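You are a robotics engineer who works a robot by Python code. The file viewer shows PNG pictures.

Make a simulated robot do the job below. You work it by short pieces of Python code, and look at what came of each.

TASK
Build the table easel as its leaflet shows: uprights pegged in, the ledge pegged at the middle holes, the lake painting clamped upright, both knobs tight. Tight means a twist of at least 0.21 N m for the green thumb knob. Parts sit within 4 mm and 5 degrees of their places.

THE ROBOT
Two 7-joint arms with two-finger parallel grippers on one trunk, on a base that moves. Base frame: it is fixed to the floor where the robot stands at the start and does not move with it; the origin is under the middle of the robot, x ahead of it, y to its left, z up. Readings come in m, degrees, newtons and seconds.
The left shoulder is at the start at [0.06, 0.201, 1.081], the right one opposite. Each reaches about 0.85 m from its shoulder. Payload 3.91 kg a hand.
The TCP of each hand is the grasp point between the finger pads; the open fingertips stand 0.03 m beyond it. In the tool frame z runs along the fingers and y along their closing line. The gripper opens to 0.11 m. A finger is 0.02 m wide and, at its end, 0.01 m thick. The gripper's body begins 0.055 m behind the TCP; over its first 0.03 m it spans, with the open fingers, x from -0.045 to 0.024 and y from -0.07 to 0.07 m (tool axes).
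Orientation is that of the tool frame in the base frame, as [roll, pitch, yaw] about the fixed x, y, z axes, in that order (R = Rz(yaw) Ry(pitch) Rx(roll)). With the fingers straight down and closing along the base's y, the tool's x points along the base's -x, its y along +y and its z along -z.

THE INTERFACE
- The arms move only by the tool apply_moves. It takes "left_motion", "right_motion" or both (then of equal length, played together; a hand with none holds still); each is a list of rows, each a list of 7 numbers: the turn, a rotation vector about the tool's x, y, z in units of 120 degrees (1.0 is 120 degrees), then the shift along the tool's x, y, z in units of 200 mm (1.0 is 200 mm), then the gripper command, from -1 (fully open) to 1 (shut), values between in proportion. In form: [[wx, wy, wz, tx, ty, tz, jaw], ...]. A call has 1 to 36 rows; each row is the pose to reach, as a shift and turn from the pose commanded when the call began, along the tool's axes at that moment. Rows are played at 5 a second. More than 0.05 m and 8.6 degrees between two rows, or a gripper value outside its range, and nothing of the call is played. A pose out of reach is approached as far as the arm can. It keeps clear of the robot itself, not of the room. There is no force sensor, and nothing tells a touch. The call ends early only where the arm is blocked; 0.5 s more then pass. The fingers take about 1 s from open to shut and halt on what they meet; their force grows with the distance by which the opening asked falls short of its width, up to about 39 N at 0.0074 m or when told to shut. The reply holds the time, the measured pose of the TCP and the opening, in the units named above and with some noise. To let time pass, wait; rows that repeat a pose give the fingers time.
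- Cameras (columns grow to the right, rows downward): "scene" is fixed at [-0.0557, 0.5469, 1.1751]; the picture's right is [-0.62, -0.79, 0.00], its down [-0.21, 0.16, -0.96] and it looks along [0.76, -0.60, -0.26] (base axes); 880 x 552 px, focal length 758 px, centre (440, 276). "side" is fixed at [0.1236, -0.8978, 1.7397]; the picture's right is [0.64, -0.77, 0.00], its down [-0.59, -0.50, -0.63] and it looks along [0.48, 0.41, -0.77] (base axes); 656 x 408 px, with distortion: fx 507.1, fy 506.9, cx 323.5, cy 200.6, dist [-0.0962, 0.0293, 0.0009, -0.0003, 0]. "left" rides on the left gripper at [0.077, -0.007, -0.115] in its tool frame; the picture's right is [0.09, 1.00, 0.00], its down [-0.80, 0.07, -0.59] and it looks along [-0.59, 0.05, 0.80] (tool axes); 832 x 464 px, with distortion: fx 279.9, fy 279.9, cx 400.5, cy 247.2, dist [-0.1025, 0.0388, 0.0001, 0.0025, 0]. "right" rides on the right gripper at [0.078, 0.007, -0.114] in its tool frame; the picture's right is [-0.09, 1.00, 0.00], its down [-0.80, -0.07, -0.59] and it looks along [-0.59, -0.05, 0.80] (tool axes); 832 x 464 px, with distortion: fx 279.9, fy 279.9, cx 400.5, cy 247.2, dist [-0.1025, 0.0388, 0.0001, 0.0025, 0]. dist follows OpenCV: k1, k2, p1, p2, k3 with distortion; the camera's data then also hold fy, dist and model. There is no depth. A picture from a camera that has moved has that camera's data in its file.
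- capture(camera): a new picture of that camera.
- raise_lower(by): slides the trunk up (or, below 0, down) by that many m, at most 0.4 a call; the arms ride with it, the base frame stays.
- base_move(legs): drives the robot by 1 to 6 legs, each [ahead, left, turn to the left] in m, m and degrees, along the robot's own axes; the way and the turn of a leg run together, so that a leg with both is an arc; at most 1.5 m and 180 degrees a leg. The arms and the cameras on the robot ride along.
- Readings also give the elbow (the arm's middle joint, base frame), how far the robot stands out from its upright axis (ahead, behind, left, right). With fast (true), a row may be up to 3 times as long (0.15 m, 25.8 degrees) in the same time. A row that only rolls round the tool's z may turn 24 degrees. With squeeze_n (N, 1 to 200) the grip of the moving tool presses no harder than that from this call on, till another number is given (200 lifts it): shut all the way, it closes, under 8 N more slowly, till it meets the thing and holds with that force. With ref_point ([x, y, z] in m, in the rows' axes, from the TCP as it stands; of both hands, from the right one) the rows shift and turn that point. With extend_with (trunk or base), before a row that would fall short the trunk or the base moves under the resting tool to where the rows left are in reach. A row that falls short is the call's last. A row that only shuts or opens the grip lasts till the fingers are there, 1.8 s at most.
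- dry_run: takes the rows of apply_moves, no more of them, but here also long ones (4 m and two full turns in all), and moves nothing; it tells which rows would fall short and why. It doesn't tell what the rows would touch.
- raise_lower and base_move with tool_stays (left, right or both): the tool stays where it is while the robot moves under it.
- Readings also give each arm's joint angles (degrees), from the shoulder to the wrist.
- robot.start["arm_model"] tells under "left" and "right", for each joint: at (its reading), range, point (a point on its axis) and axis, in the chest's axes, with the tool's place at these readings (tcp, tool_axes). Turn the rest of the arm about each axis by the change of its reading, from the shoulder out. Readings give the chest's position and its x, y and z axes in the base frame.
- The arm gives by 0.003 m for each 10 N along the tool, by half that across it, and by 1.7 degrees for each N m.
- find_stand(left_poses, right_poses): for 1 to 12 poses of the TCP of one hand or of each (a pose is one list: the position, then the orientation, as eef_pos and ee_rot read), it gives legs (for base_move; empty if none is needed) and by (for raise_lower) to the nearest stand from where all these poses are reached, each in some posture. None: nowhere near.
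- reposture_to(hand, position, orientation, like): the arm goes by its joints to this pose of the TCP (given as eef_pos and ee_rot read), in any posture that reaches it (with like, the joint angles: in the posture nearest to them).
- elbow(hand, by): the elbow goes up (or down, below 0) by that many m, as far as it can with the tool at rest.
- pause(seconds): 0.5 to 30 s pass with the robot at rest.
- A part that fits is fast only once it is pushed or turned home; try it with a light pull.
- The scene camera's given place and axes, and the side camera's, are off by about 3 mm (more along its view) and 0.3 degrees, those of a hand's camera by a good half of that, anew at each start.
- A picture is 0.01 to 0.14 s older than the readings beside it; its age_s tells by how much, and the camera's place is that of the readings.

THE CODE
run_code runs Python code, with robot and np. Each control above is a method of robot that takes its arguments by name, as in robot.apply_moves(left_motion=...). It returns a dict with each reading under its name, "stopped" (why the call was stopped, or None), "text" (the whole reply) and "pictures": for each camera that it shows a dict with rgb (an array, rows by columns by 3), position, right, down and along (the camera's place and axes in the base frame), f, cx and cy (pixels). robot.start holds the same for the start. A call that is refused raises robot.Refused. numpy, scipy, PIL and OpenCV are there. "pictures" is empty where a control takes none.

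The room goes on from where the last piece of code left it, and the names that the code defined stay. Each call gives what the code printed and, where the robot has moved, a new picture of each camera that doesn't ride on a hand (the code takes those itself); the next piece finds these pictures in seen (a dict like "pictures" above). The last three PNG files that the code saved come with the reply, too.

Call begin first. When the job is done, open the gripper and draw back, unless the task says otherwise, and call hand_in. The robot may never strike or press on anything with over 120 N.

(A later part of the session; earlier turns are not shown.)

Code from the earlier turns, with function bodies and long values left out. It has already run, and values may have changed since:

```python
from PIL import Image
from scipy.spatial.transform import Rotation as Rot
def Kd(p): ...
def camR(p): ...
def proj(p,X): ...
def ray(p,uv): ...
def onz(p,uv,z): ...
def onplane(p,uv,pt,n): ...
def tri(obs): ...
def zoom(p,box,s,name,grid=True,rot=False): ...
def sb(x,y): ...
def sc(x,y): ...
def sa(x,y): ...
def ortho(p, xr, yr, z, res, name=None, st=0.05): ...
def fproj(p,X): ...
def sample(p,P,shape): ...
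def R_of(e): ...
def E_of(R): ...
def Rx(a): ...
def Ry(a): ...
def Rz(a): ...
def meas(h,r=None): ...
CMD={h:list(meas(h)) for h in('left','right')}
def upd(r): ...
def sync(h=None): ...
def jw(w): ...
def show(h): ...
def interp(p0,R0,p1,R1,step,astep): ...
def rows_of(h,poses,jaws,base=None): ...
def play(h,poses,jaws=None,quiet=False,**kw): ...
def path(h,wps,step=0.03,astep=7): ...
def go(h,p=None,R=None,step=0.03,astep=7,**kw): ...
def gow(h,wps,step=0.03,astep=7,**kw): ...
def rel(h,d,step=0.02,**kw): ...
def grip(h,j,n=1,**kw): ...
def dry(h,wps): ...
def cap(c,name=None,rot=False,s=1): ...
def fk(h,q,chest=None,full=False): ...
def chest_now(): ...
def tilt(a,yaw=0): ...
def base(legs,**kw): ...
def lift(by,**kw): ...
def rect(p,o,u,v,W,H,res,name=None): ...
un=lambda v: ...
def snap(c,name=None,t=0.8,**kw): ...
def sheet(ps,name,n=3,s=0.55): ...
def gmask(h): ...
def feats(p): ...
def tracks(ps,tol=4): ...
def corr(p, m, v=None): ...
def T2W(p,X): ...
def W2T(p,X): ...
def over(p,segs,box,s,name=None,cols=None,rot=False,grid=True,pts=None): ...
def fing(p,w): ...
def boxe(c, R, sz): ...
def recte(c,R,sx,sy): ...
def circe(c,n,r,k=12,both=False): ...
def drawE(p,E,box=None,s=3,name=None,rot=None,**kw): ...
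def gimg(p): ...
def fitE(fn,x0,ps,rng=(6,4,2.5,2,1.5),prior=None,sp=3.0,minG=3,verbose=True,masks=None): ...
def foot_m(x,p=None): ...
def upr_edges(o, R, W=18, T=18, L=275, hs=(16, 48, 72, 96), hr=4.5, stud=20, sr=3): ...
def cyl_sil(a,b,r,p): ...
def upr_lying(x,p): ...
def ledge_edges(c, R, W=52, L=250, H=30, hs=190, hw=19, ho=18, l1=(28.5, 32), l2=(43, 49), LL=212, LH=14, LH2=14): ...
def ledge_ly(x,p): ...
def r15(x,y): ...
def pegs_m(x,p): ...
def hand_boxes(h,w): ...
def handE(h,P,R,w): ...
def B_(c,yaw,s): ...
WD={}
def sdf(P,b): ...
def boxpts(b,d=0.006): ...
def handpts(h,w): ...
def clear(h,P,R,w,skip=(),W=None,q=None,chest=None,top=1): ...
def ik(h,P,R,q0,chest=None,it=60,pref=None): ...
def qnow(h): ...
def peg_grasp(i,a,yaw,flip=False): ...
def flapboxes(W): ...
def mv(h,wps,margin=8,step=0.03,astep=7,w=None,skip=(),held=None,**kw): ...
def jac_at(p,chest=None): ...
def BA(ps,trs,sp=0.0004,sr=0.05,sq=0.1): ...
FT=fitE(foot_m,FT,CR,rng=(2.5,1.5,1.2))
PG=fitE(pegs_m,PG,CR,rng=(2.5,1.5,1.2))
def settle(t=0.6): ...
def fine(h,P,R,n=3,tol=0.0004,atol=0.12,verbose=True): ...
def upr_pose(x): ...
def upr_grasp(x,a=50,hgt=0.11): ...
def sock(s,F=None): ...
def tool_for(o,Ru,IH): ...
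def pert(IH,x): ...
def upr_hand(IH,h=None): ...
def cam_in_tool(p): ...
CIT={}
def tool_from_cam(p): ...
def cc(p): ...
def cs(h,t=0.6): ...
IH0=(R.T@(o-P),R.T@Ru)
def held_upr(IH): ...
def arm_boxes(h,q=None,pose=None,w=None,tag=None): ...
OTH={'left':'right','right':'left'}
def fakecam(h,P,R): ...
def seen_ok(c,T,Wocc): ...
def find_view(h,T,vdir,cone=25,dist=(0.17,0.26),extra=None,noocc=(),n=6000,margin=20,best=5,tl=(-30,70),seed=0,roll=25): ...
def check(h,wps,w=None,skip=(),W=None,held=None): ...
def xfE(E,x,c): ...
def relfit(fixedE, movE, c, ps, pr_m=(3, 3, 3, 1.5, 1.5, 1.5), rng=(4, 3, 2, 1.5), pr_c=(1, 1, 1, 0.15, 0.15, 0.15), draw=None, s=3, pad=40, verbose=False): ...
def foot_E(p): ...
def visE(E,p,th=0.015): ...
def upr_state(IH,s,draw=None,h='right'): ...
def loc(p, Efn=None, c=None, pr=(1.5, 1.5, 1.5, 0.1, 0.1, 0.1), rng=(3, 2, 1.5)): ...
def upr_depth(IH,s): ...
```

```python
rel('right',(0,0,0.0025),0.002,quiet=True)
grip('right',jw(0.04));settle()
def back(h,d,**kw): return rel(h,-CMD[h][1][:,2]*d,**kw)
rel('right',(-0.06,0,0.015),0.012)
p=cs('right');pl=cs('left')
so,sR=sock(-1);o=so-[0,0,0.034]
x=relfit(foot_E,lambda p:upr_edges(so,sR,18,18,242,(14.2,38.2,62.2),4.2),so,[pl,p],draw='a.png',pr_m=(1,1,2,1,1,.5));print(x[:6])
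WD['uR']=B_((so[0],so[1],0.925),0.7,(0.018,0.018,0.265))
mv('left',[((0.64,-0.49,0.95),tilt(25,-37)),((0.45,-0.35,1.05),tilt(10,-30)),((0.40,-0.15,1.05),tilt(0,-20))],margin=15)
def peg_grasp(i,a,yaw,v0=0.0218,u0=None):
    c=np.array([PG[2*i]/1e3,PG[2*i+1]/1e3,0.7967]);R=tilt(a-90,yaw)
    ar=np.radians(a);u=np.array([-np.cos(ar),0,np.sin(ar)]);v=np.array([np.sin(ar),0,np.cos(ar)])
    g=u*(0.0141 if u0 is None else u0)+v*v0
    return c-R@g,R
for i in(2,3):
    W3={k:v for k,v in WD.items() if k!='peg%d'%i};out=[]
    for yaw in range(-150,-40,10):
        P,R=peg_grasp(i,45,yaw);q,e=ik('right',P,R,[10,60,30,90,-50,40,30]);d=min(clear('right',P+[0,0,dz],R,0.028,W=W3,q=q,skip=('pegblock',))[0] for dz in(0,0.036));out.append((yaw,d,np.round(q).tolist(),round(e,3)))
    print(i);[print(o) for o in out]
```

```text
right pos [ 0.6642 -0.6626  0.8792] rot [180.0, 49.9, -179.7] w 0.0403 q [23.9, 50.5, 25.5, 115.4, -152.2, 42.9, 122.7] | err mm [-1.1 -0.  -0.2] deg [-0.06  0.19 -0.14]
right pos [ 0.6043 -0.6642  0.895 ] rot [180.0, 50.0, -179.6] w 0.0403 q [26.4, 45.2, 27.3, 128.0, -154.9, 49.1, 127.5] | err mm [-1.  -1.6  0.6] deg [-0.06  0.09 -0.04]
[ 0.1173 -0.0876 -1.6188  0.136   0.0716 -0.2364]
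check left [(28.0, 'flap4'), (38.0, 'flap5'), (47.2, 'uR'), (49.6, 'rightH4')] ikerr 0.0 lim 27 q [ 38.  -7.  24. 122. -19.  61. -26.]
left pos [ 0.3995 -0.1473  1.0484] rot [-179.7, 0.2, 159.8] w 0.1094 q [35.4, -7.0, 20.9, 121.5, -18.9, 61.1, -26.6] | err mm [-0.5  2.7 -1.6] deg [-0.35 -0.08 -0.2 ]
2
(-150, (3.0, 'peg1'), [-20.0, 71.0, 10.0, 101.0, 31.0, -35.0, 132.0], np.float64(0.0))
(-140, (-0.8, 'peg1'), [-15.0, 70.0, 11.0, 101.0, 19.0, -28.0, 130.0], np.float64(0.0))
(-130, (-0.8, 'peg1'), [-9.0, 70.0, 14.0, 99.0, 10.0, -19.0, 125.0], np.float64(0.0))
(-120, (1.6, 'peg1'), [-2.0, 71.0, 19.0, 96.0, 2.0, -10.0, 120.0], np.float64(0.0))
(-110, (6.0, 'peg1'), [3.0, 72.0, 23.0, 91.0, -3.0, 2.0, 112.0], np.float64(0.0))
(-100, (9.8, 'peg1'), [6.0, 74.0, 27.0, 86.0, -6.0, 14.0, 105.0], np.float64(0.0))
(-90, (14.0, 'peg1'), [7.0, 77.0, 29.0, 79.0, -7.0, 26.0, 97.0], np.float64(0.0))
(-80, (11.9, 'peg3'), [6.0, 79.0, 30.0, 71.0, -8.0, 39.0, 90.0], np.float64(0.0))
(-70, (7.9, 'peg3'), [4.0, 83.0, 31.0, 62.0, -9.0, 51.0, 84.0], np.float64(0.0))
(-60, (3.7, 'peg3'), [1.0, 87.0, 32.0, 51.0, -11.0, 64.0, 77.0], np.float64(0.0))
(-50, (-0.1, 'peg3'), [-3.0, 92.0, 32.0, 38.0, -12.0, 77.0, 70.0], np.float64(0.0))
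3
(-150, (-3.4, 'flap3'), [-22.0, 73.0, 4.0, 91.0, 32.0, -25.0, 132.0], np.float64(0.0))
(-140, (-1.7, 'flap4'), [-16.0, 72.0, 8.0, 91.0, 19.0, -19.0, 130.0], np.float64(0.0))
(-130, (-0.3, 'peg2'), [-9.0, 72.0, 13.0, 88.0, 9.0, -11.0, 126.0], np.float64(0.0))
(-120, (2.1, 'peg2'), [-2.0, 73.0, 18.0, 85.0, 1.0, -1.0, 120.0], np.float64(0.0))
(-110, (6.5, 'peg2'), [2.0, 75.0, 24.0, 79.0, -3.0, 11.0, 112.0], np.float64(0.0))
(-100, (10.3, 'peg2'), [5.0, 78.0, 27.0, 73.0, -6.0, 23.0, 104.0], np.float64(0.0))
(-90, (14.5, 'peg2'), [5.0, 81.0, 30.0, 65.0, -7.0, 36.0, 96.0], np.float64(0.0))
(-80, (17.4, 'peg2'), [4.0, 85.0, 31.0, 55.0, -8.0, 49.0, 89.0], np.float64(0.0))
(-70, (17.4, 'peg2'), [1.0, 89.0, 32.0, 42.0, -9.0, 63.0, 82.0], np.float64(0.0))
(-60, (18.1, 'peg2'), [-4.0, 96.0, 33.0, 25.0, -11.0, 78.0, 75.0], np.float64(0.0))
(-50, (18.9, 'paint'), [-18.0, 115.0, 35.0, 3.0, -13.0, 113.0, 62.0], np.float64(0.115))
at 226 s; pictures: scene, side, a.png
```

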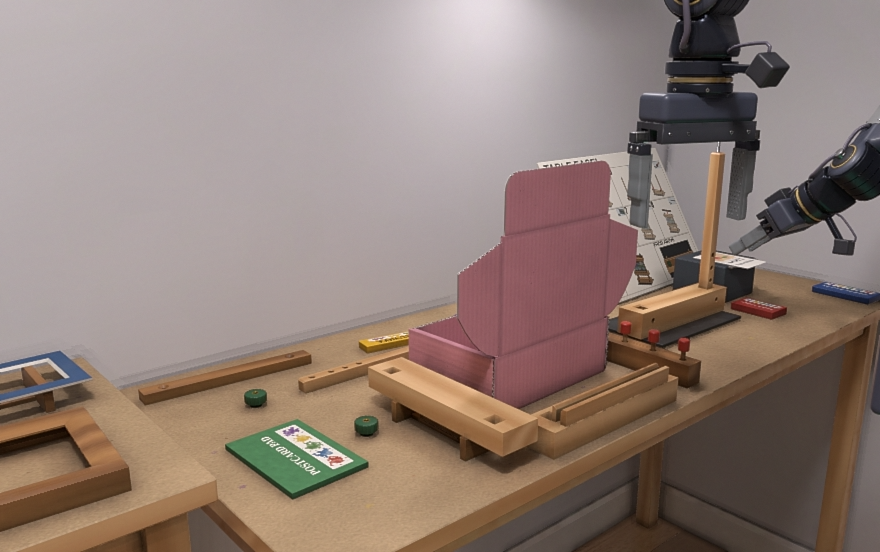

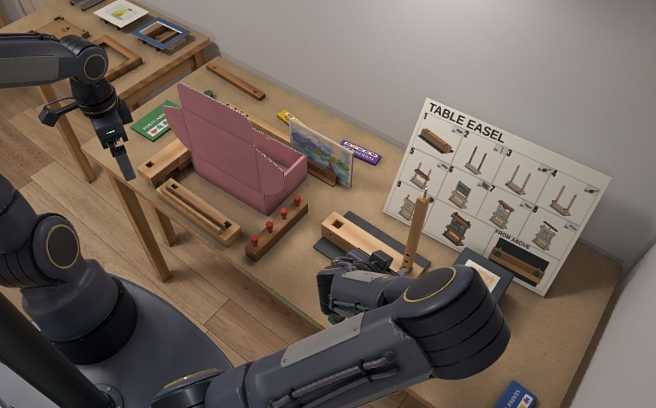

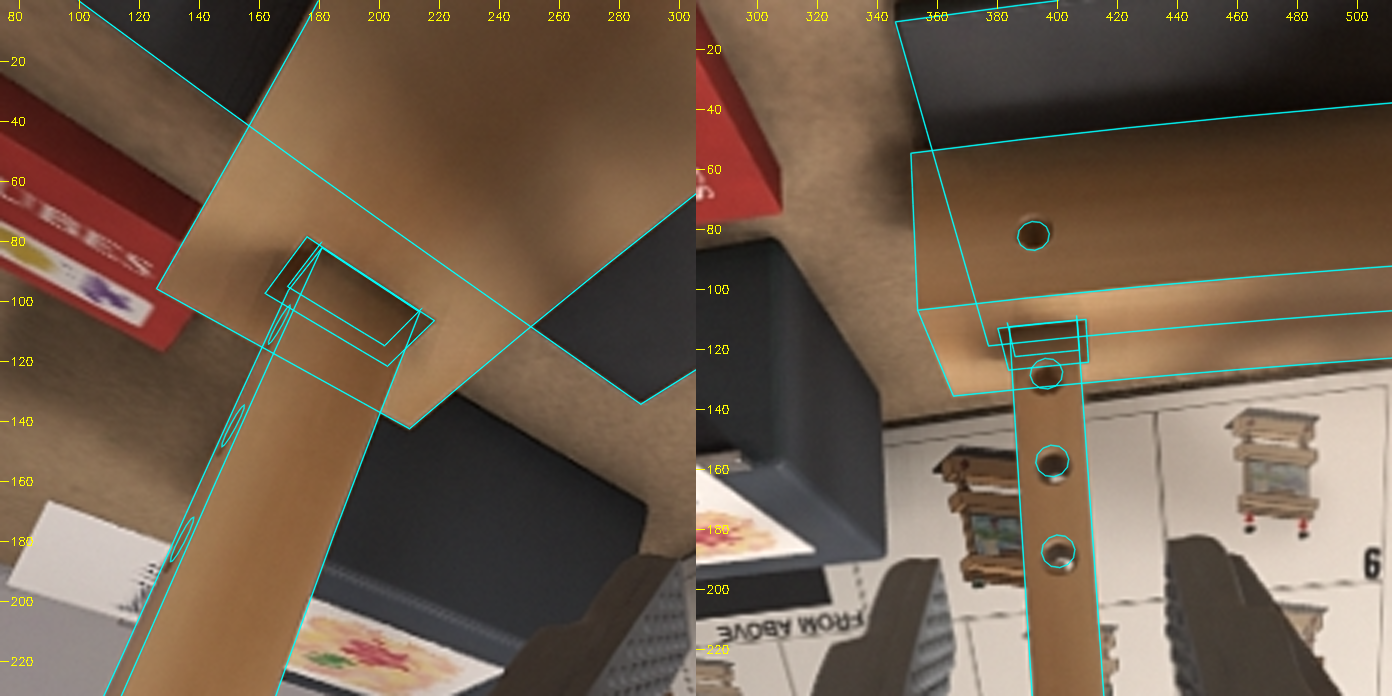

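```python
Pg,Rg=peg_grasp(3,45,-88)
pre=Pg-Rg[:,2]*0.035
grip('right',jw(0.03))
mv('right',[((0.57,-0.60,0.92),tilt(20,0)),((0.58,-0.50,0.90),tilt(-10,-40)),((0.65,-0.44,0.86),tilt(-40,-80)),(pre,Rg)],margin=8)
def peg_edges(c,u,p,shaft=(8,52),hr=8):
    # c head centre, u unit towards the tip
    k=1e-3;E=cyl_sil(c-u*6*k,c+u*6*k,hr*k,p)
    v=p['position']-c;al=v@u;v=un(v-u*al)
    for s in(-1,1):
        cc_=c+u*s*7.5*k;ring=circe(cc_,u,(hr-0.5)*k,16,both=True)
        E+=[(a,b,[un(p['position']-a)]) for a,b,n in ring if (s*al>0.008 or un((a+b)/2-cc_)@v>0.2)]
    if shaft: E+=cyl_sil(c+u*shaft[0]*k,c+u*shaft[1]*k,3.5*k,p)
    return E
def peg_fit_block(i,p,draw='a.png'):
    c=np.array([PG[2*i]/1e3,PG[2*i+1]/1e3,0.7966])
    fn=lambda x,p:peg_edges(c+np.array(x)*1e-3,np.array([0,0,-1.]),p,None)
    x=fitE(fn,np.zeros(3),[p],prior=[2,2,0.3],sp=1.5,rng=(4,3,2,1.5))
    drawE(p,fn(x,p),(300,110,500,285),5,draw);return c+x*1e-3
p=cs('right');c=peg_fit_block(3,p);print(c,W2T(p,c),Rg.T@(np.array([PG[6],PG[7],796.7])*1e-3-pre))
```

```text
right pos [ 0.6039 -0.6628  0.8942] rot [-180.0, 50.0, -179.6] w 0.0303 q [26.4, 45.3, 27.2, 127.8, -154.7, 48.8, 127.3] | err mm [-1.4 -0.2 -0.2] deg [-0.06  0.09 -0.04]
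check right [(18.4, 'uR/arm'), (20.2, 'peg3'), (25.6, 'peg2'), (40.6, 'foot')] ikerr 0.0 lim 18 q [ 10.  79.  37.  66. -17.  41. 100.]
right pos [ 0.6805 -0.4007  0.8343] rot [-179.7, -44.7, 92.1] w 0.0303 q [9.9, 78.9, 36.3, 66.2, -16.6, 40.7, 100.3] | err mm [ 1.  -0.1 -1.2] deg [-0.31  0.2   0.31]
fit [-2.26 -0.81  0.02] n 64 med 0.42 sd [0.16 0.2  0.3 ]
[ 0.6756 -0.3549  0.7966] [[ 0.0057 -0.0012  0.0578]] [0.0054 0.     0.0604]
at 232 s; pictures: scene, side, a.png
```

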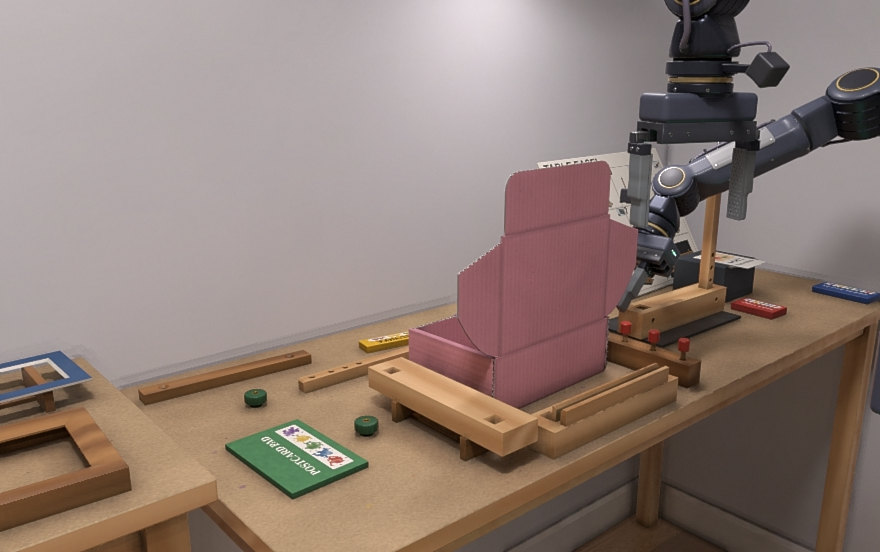

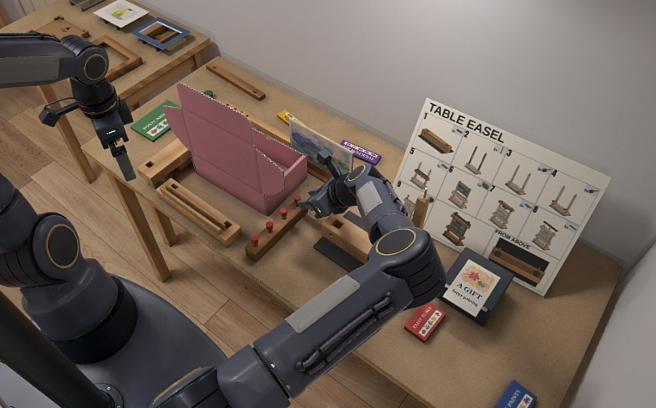

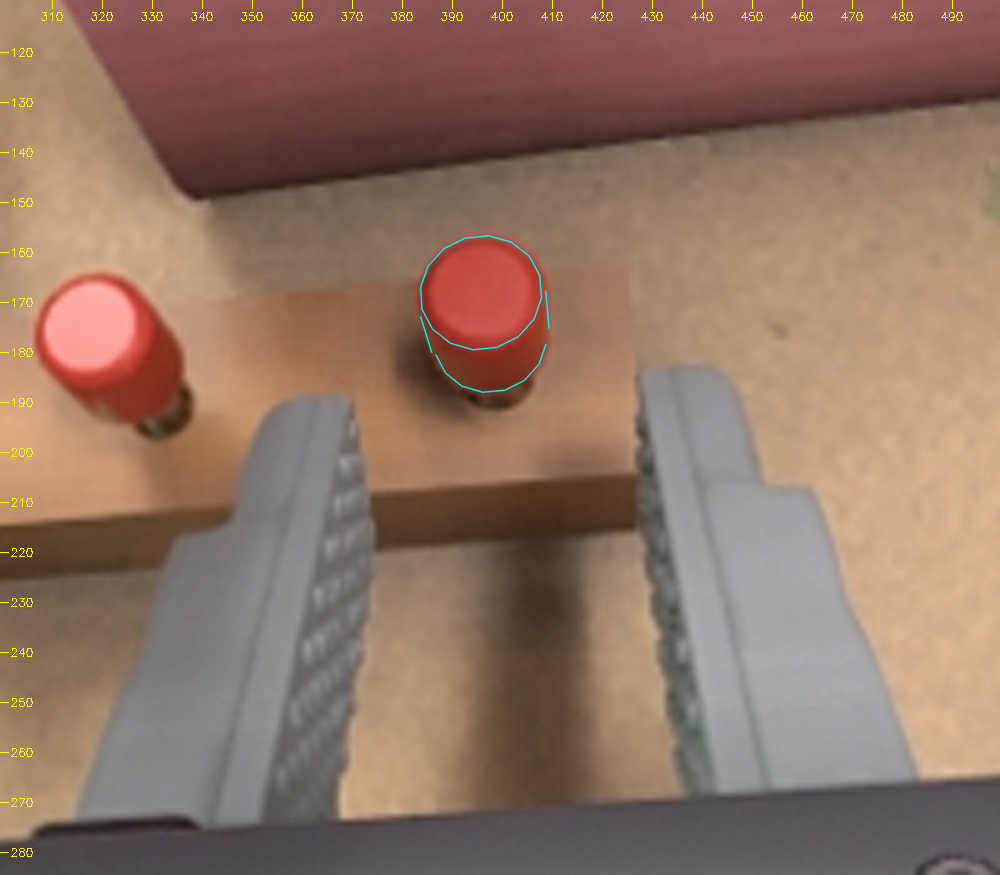

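```python
def trel(h,d,step=0.01,**kw): return rel(h,CMD[h][1]@np.array(d,float),step,**kw)
G45=np.array([0.0054,0,0.0254]);U45=np.array([-0.7071,0,0.7071])
trel('right',W2T(p,c)[0]-G45,0.008)
p=cs('right');c=peg_fit_block(3,p);print(W2T(p,c))
grip('right',1,squeeze_n=30);settle();show('right')
rel('right',(0,0,0.038),0.005)
def peg_inhand(p,g=G45,u=U45,draw='b.png'):
    P,R=p['tcp']
    def fn(x,p): return peg_edges(P+R@(g+np.array(x[:3])*1e-3),R@Rot.from_rotvec(np.radians([x[3],x[4],x[3]*0])).as_matrix()@u,p)
    x=fitE(fn,np.zeros(5),[p],prior=[1.5,1,1.5,2,3],sp=1.5,rng=(3,2,1.5));drawE(p,fn(x,p),(340,160,460,280),7,draw);return x
p=cs('right');peg_inhand(p)
```

```text
right pos [ 0.6785 -0.3785  0.8124] rot [-179.8, -44.6, 92.1] w 0.0303 q [7.7, 82.5, 35.3, 63.7, -16.6, 38.8, 100.1] | err mm [ 1.  -1.  -0.4] deg [-0.4   0.13  0.24]
fit [ 0.19 -1.27 -0.03] n 45 med 0.74 sd [0.17 0.19 0.3 ]
[[0.0061 0.0018 0.0271]]
right pos [ 0.6768 -0.379   0.8131] rot [-179.9, -45.2, 92.2] w 0.0145 q [8.0, 82.5, 35.5, 64.1, -16.5, 38.5, 99.8] | err mm [-0.7 -1.5  0.3] deg [0.2  0.08 0.27]
right pos [ 0.6768 -0.379   0.8132] rot [-180.0, -45.1, 92.2] w 0.0145 q [8.0, 82.5, 35.5, 64.1, -16.5, 38.5, 99.8] | err mm [-0.7 -1.5  0.4] deg [0.1 0.  0.2]
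right pos [ 0.6766 -0.3796  0.8493] rot [-180.0, -45.1, 92.2] w 0.0145 q [7.4, 78.2, 36.6, 66.4, -16.8, 40.0, 102.9] | err mm [-0.9 -2.1 -1.5] deg [0.1 0.  0.2]
fit [-0.18  0.58  0.05 -0.88 -0.2 ] n 91 med 0.25 sd [0.52 0.12 1.06 0.54 1.17]
at 240 s; pictures: scene, side, a.png, b.png
```

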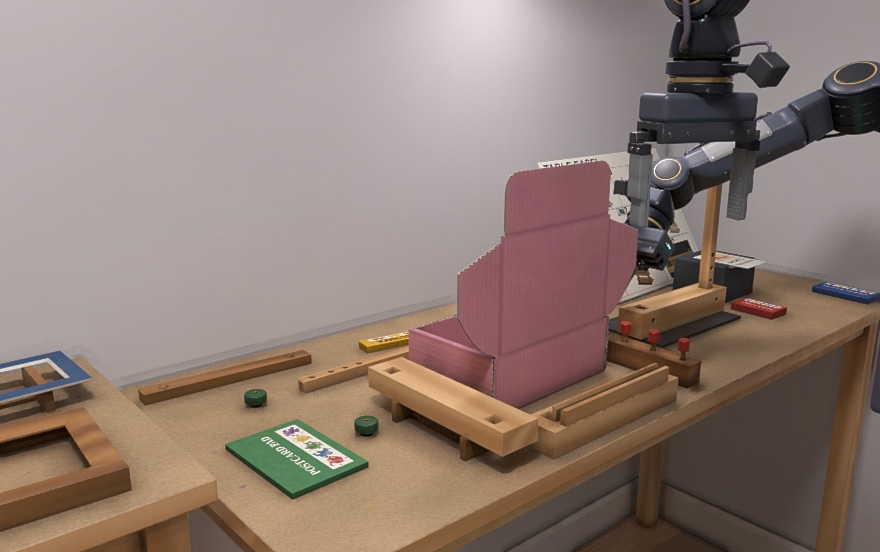

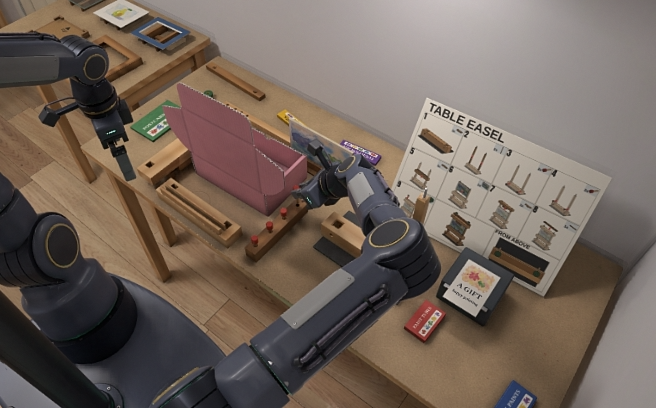

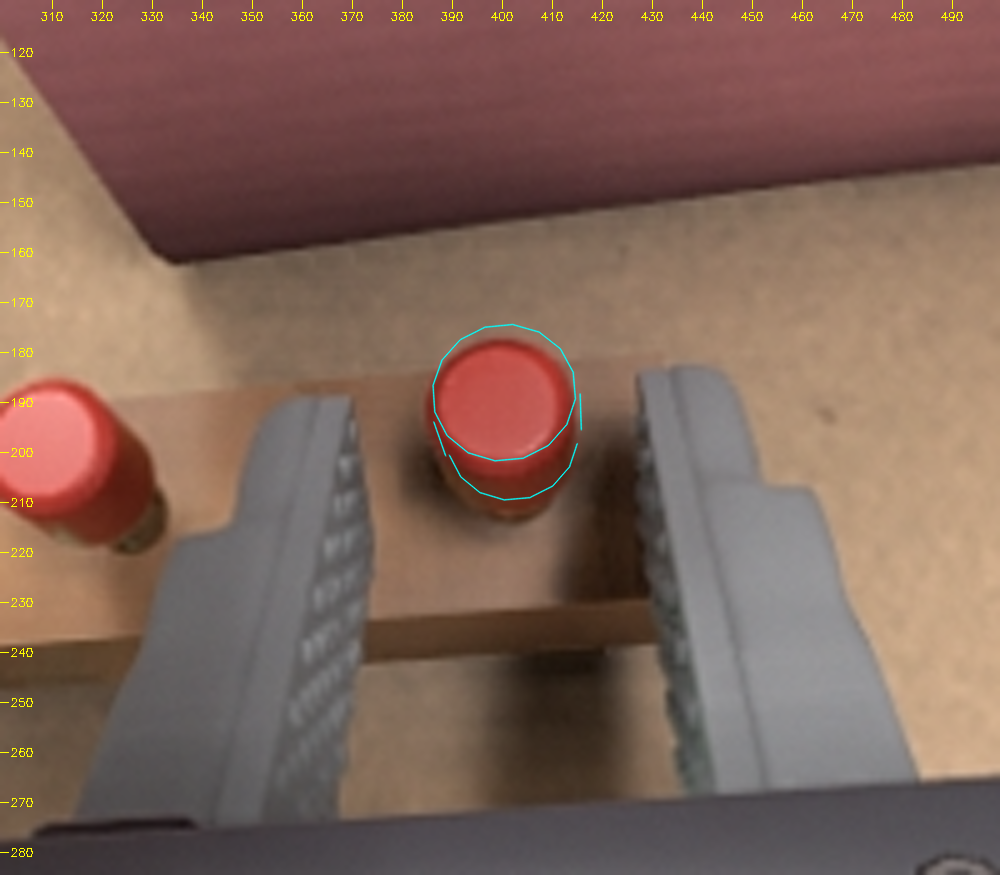

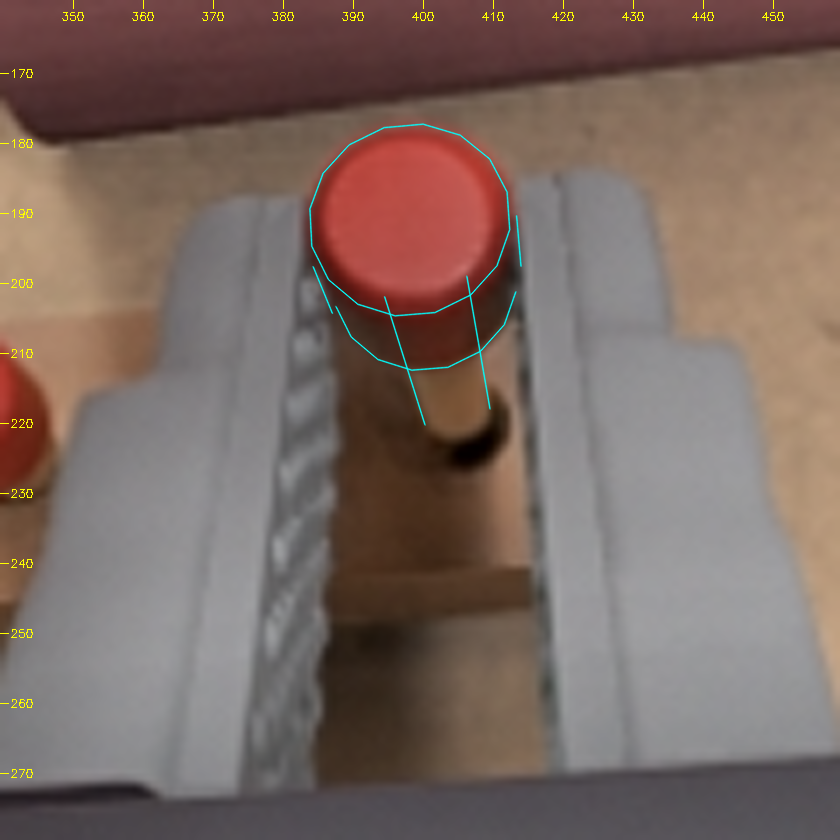

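```python
WD.pop('peg3')
def held_peg(g=G45,u=U45): return np.array([g+u*t for t in np.arange(-0.008,0.053,0.004)])
Rl=tilt(40,0);cl=np.array([0.565,-0.60,0.7495]);Pl=cl-Rl@G45
mv('right',[(CMD['right'][0]+[0,-0.005,0.015],None),((0.65,-0.45,0.88),tilt(-40,-80)),((0.57,-0.50,0.90),tilt(-10,-40)),((0.55,-0.58,0.87),tilt(25,0)),(Pl+[0,0,0.03],Rl)],held=held_peg(),margin=6)
ctr=cl+[0.02,0,0.02]
VW=find_view('left',[ctr+[-0.03,0,0.01],ctr+[0.04,0,0.01],ctr+[0.04,0,-0.025],ctr+[-0.03,0,-0.025]],(0.,-1,-0.55),noocc=('rightH0','rightH1','rightH2','rightH3'),n=15000)
```

```text
check right [(12.4, 'uR/arm'), (16.2, 'held/pegblock'), (24.8, 'held/foot'), (27.8, 'flap3')] ikerr 0.0001 lim 12 q [   6.   61.   12.  127. -152.   55.  142.]
right pos [ 0.553  -0.602   0.8032] rot [180.0, 40.1, 179.7] w 0.0145 q [7.5, 60.3, 13.1, 127.0, -151.1, 55.2, 141.0] | err mm [ 0.2 -2.   0.8] deg [-0.  -0.1 -0.3]
92 [ 0.6625 -0.5792  0.8669] [-178.   35.  111.] [  1.  73.  38.  77. -51.  31. -20.] (41.2, 'rightH5') 0.211 [-0.12 -0.67 -0.74]
92 [ 0.6753 -0.5593  0.8577] [176.  32. 115.] [ -3.  70.  30.  80. -62.  26.  -3.] (41.7, 'foot') 0.213 [-0.09 -0.7  -0.71]
95 [ 0.6598 -0.5248  0.8599] [159.  49. 104.] [-30.  65. -21.  98. -48. -33.   6.] (29.6, 'rightH5') 0.219 [ 0.03 -0.87 -0.49]
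103 [ 0.6708 -0.5204  0.8509] [160.  34. 119.] [ -15.   64.   10.   94. -121.   20.   73.] (23.1, 'foot') 0.213 [ 0.09 -0.78 -0.62]
104 [ 0.6514 -0.5542  0.8677] [-170.   30.  115.] [  4.  73.  39.  75. -43.  40. -26.] (28.8, 'lid/arm') 0.235 [-0.09 -0.7  -0.71]
at 245 s; pictures: scene, side
```

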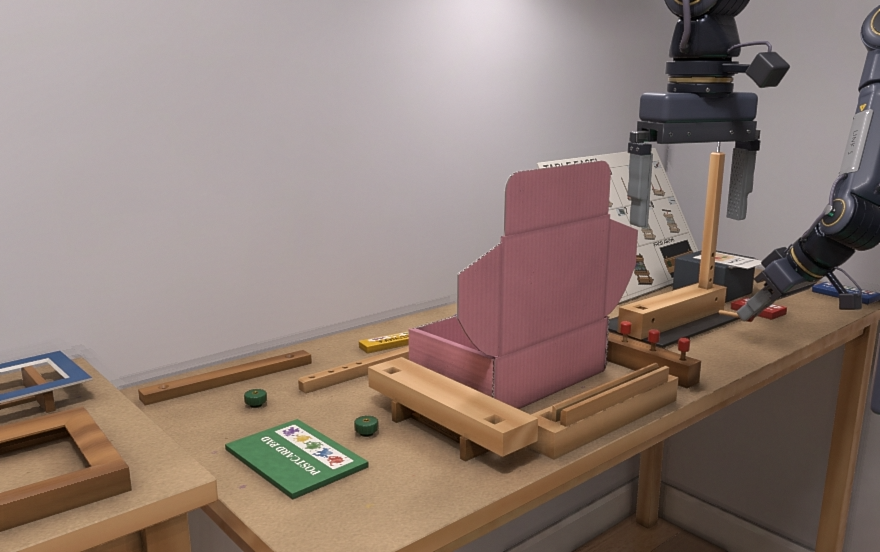

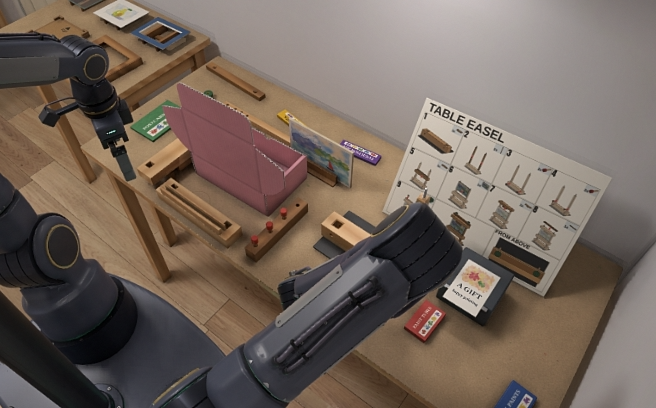

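```python
Pv,Rv=np.array([0.67,-0.555,0.86]),tilt(33,-65)
mv('left',[((0.45,-0.35,1.05),tilt(10,-30)),((0.62,-0.50,0.95),tilt(25,-55)),(Pv,Rv)],margin=20)
pl=cs('left');pr=cs('right');P,R=pr['tcp']
E=peg_edges(P+R@G45,R@U45,pl);a=drawE(pl,E,None,7,'a.png');Image.fromarray(pl['rgb']).save('b.png')
```

```text
check left [(36.7, 'lid/arm'), (37.7, 'rightH5'), (37.9, 'foot'), (40.2, 'flap4')] ikerr 0.0 lim 28 q [  3.  72.  38.  79. -61.  31.  -9.]
left pos [ 0.67   -0.5537  0.8607] rot [-179.9, 33.1, 115.3] w 0.1094 q [4.2, 72.4, 38.7, 80.3, -63.2, 30.9, -7.7] | err mm [0.  1.3 0.7] deg [-0.13  0.03  0.25]
at 250 s; pictures: scene, side, a.png, b.png
```

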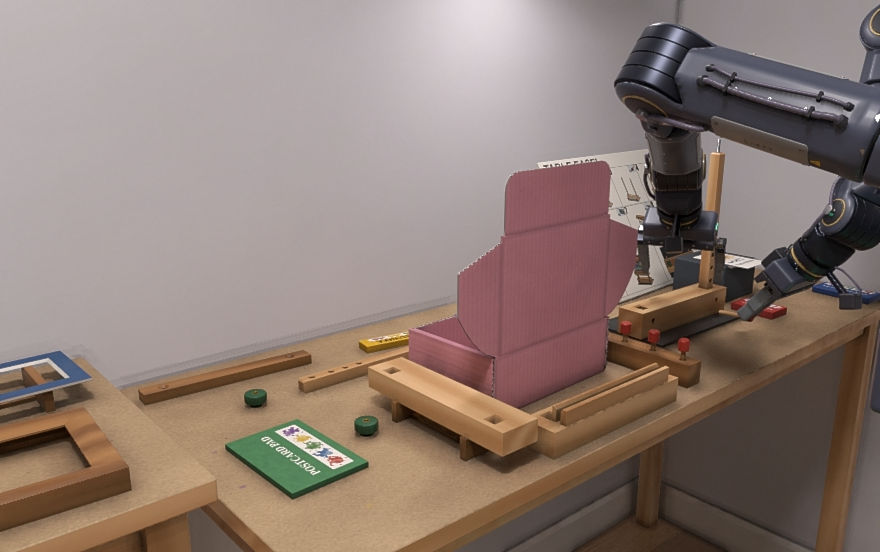

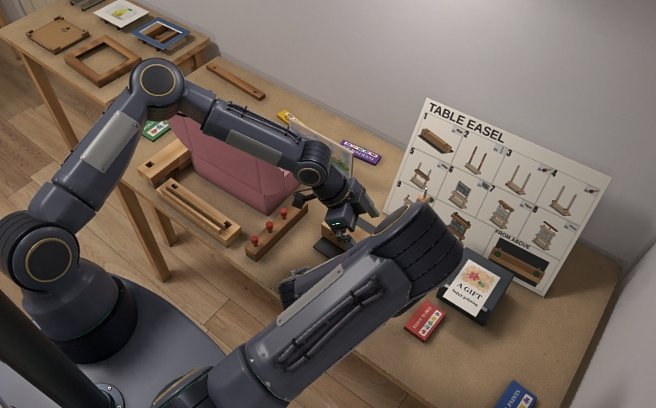

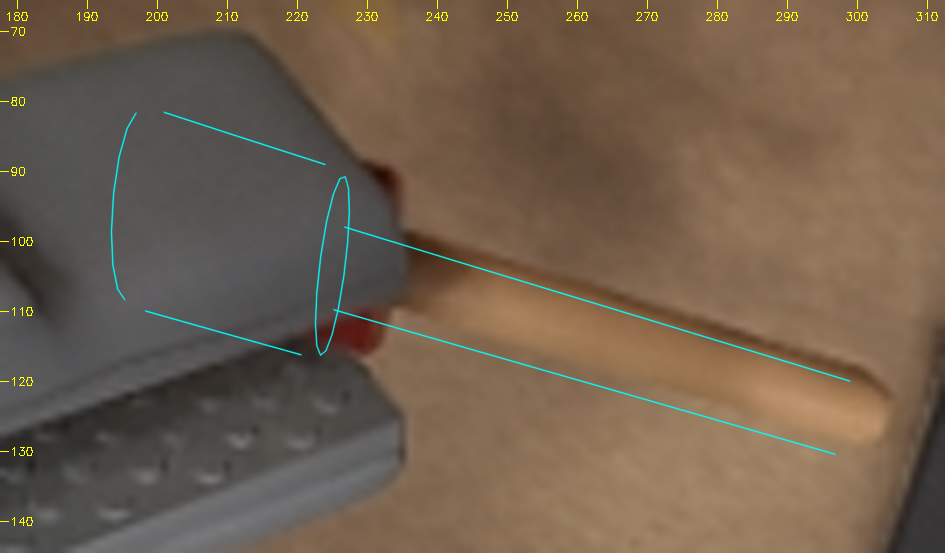

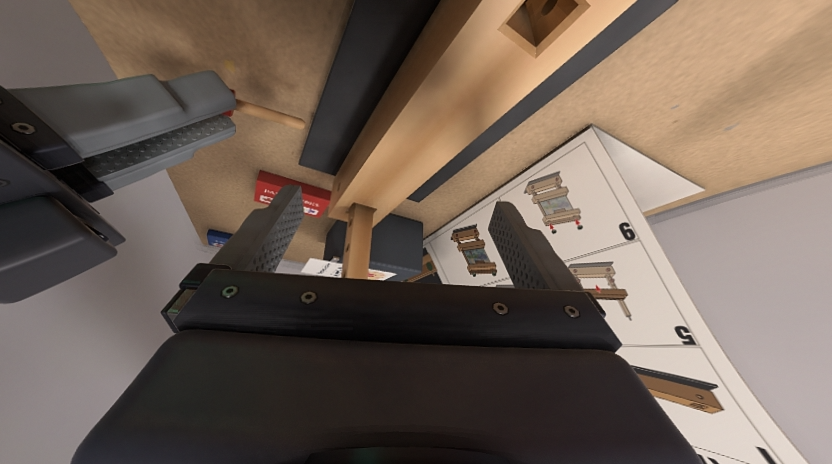

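```python
def peg_full(c,u,p,L=44):
    E=peg_edges(c,u,p,(9,8+L-3))
    E+=[(a,b,[un(p['position']-a)]) for a,b,n in circe(c+u*(8+L)*1e-3,u,0.0022,8,True) if un((a+b)/2-c-u*(8+L)*1e-3)@un(p['position']-c)*np.sign(-(p['position']-c)@u)<0.3]
    return E
def fn(x,p):
    u=Rot.from_rotvec(np.radians([0,x[3],x[4]])).as_matrix()@R@U45;c=P+R@G45+np.array(x[:3])*1e-3
    E=peg_full(c,u,p,x[5])
    return E if p is pr else E[-20:]
x=fitE(fn,[4,0,-1.5,0,0,44],[pl,pr],prior=[3,2,2,2,2,3],sp=1.5,rng=(3,2,1.5))
F=[e for c_,r,s in hand_boxes('right',0.0145)[:4] for e in boxe(P+R@c_,R@r,s)]
a=drawE(pl,fn(x,pl)+F,(130,50,330,170),7);b=drawE(pr,fn(x,pr)+F,(300,170,500,250),7)
Image.fromarray(np.vstack([a,b])).save('a.png')
```

```text
fit [ 4.66  0.67 -1.52  0.79 -0.06 43.11] n 199 med 0.33 sd [0.19 0.12 0.13 0.39 0.36 0.42]
at 250 s; pictures: a.png
```

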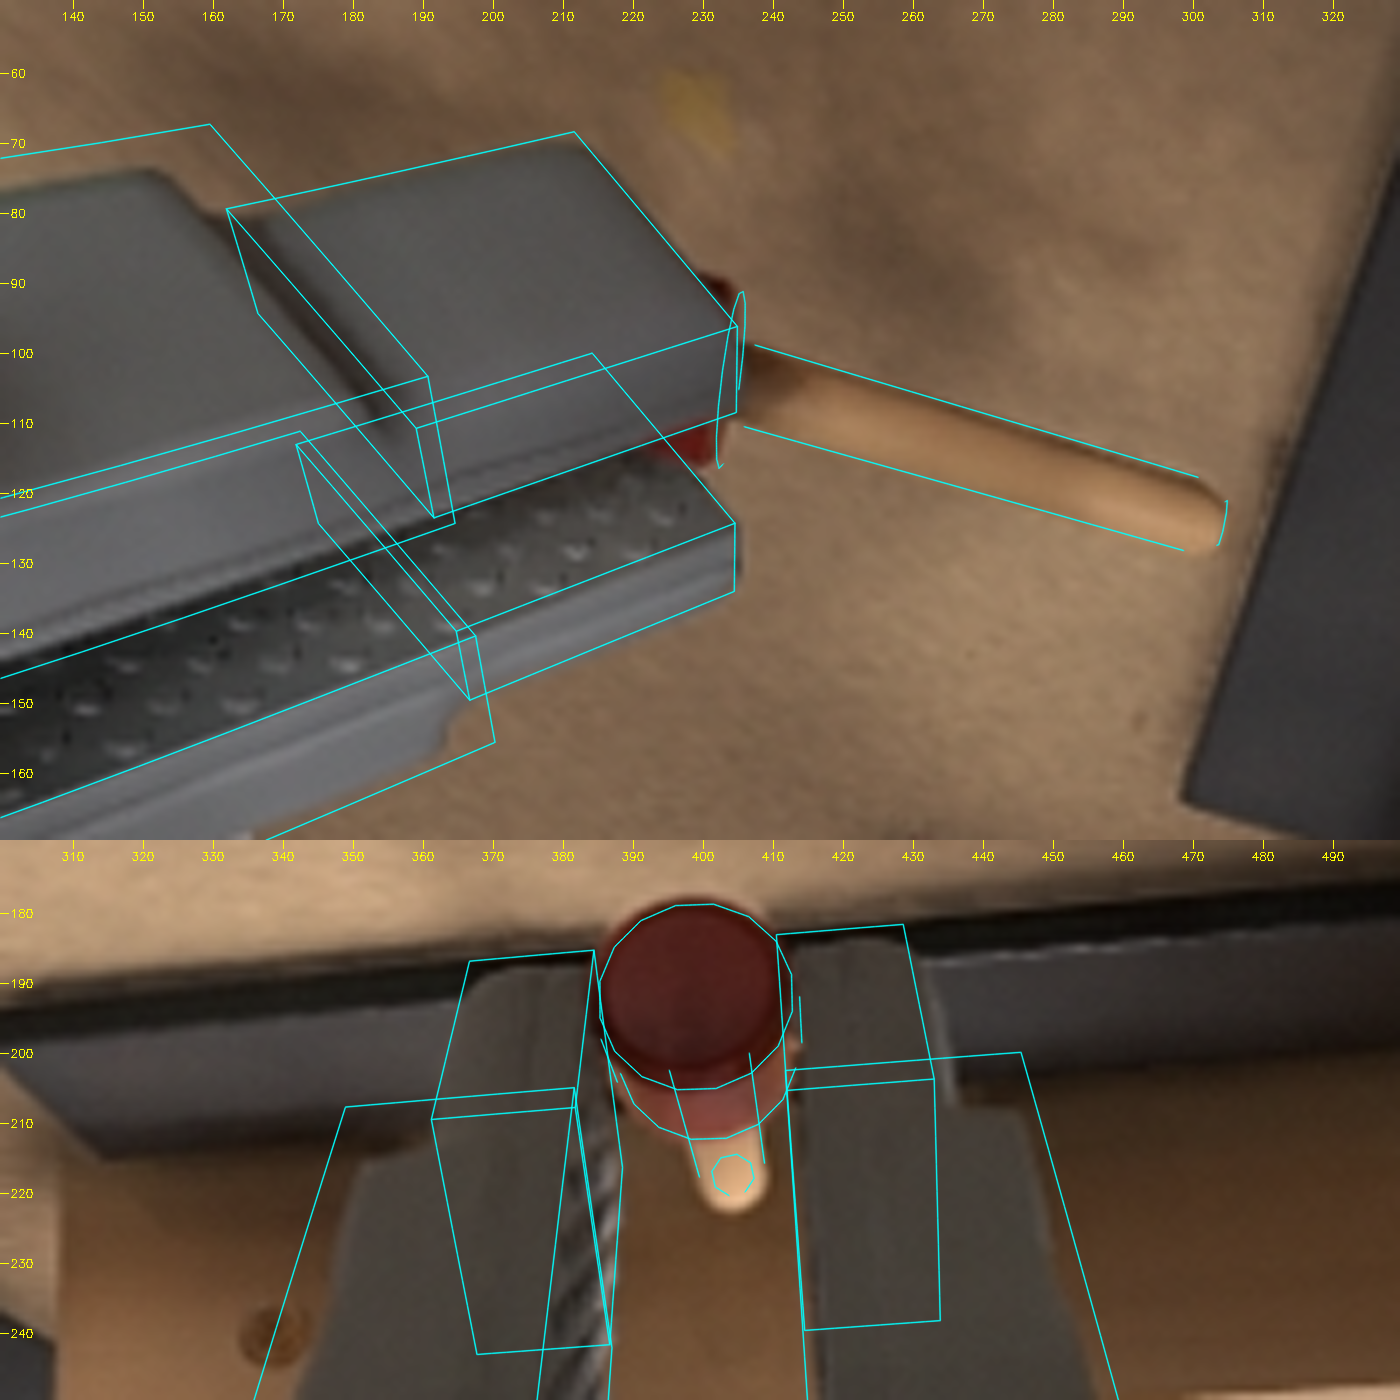

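```python
c=P+R@G45+x[:3]*1e-3;print(c)
rel('right',(0,0,0.7525-c[2]),0.006);settle()
rel('right',(0,0,-0.0035),0.001);settle();show('right')
pl1=cs('left')
grip('right',jw(0.021));settle(1.0);pl2=cs('left')
grip('right',jw(0.03));settle(1.0);pl3=cs('left');pr=cs('right')
Image.fromarray(np.vstack([over(p,[],(150,0,400,130),3.5) for p in(pl1,pl2,pl3)])).save('a.png')
```

```text
[ 0.5684 -0.6015  0.7788]
right pos [ 0.5521 -0.6024  0.776 ] rot [-180.0, 39.9, 179.7] w 0.0145 q [9.2, 65.6, 12.2, 124.6, -154.8, 57.5, 142.0] | err mm [-0.7 -2.4 -0.1] deg [ 0.   0.1 -0.3]
right pos [ 0.5526 -0.6008  0.7736] rot [-180.0, 40.2, 179.7] w 0.0145 q [8.6, 65.8, 11.8, 124.6, -155.0, 57.7, 142.7] | err mm [-0.2 -0.8  1. ] deg [-0.  -0.2 -0.3]
right pos [ 0.5525 -0.6009  0.7736] rot [-180.0, 40.2, 179.7] w 0.0145 q [8.7, 65.9, 11.8, 124.7, -155.1, 57.8, 142.7] | err mm [-0.3 -0.9  1. ] deg [-0.  -0.2 -0.3]
right pos [ 0.5522 -0.6006  0.772 ] rot [-180.0, 40.0, -179.8] w 0.0208 q [8.8, 65.9, 11.7, 124.7, -155.5, 57.5, 142.5] | err mm [-0.6 -0.6 -0.6] deg [-0.   0.   0.2]
right pos [ 0.5526 -0.6007  0.772 ] rot [179.9, 40.0, -179.8] w 0.0296 q [8.9, 65.9, 11.8, 124.6, -155.6, 57.4, 142.5] | err mm [-0.2 -0.7 -0.6] deg [0.08 0.   0.26]
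at 260 s; pictures: scene, side, a.png
```

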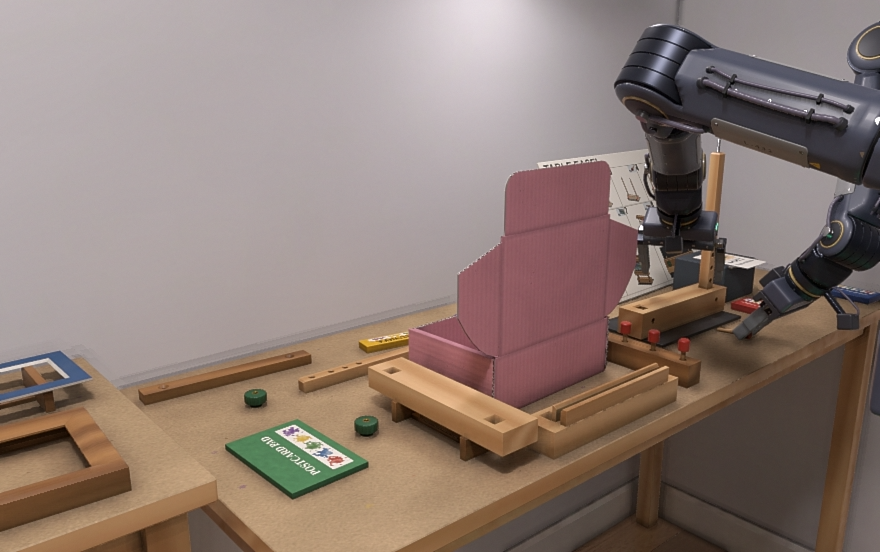

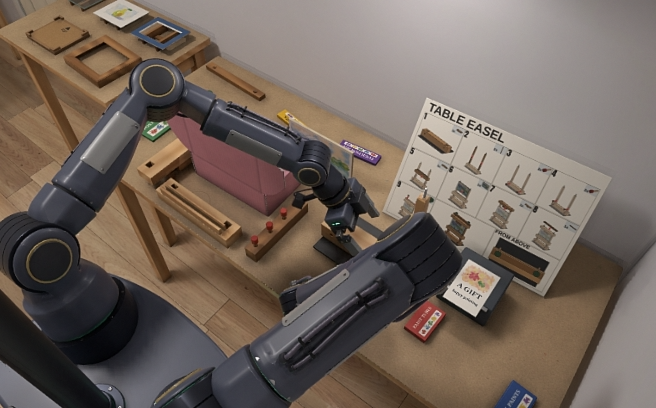

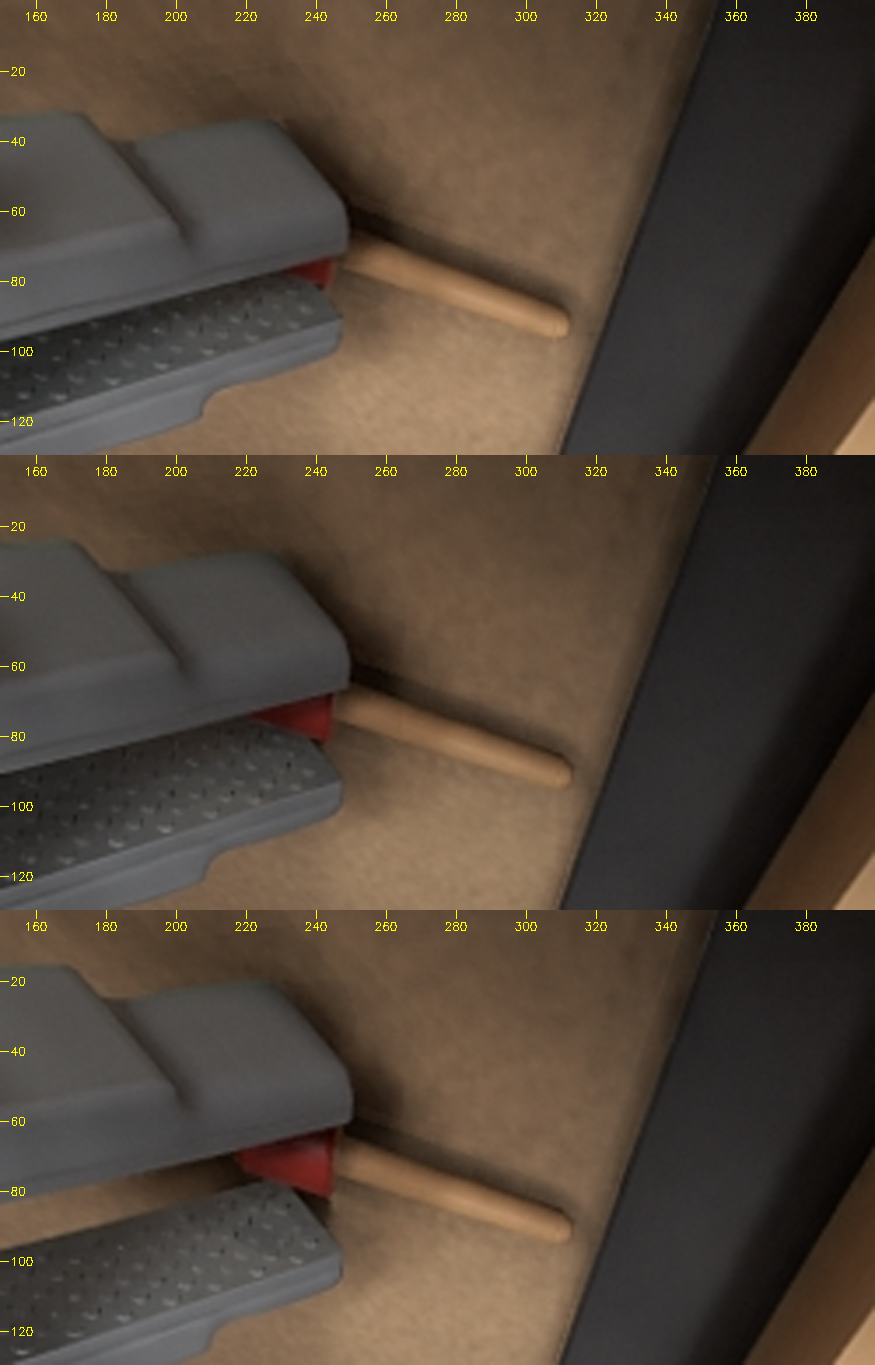

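```python
ps=[cs('right',1.5) for i in range(3)]
def redc(p,box=None):
    im=p['rgb'].astype(float);m=(im[...,0]>1.9*im[...,1]+5)&(im[...,0]>1.7*im[...,2]+5)&(im[...,0]>45)
    if box: mm=np.zeros_like(m);mm[box[1]:box[3],box[0]:box[2]]=1;m&=mm
    y,x=np.nonzero(m);return x.mean(),y.mean(),len(x)
print([redc(p,(360,150,440,230)) for p in [pr]+ps])
rel('right',(-0.005,0,0.04),0.006)
ps+=[cs('right',1.5) for i in range(2)]
Image.fromarray(np.hstack([over(p,[],(350,100,450,250),3) for p in [pr]+ps[1:]])).save('a.png')
```

```text
[(np.float64(398.7802197802198), np.float64(198.32339089481945), 637), (np.float64(398.8122977346278), np.float64(198.54368932038835), 618), (np.float64(398.7710280373832), np.float64(198.02336448598132), 642), (np.float64(398.95962732919253), np.float64(197.99844720496895), 644)]
right pos [ 0.5475 -0.6006  0.8138] rot [180.0, 40.0, -179.8] w 0.0296 q [6.8, 58.4, 13.2, 128.9, -150.6, 55.1, 141.1] | err mm [-0.3 -0.6  1.2] deg [0.  0.  0.2]
at 270 s; pictures: scene, side, a.png
```

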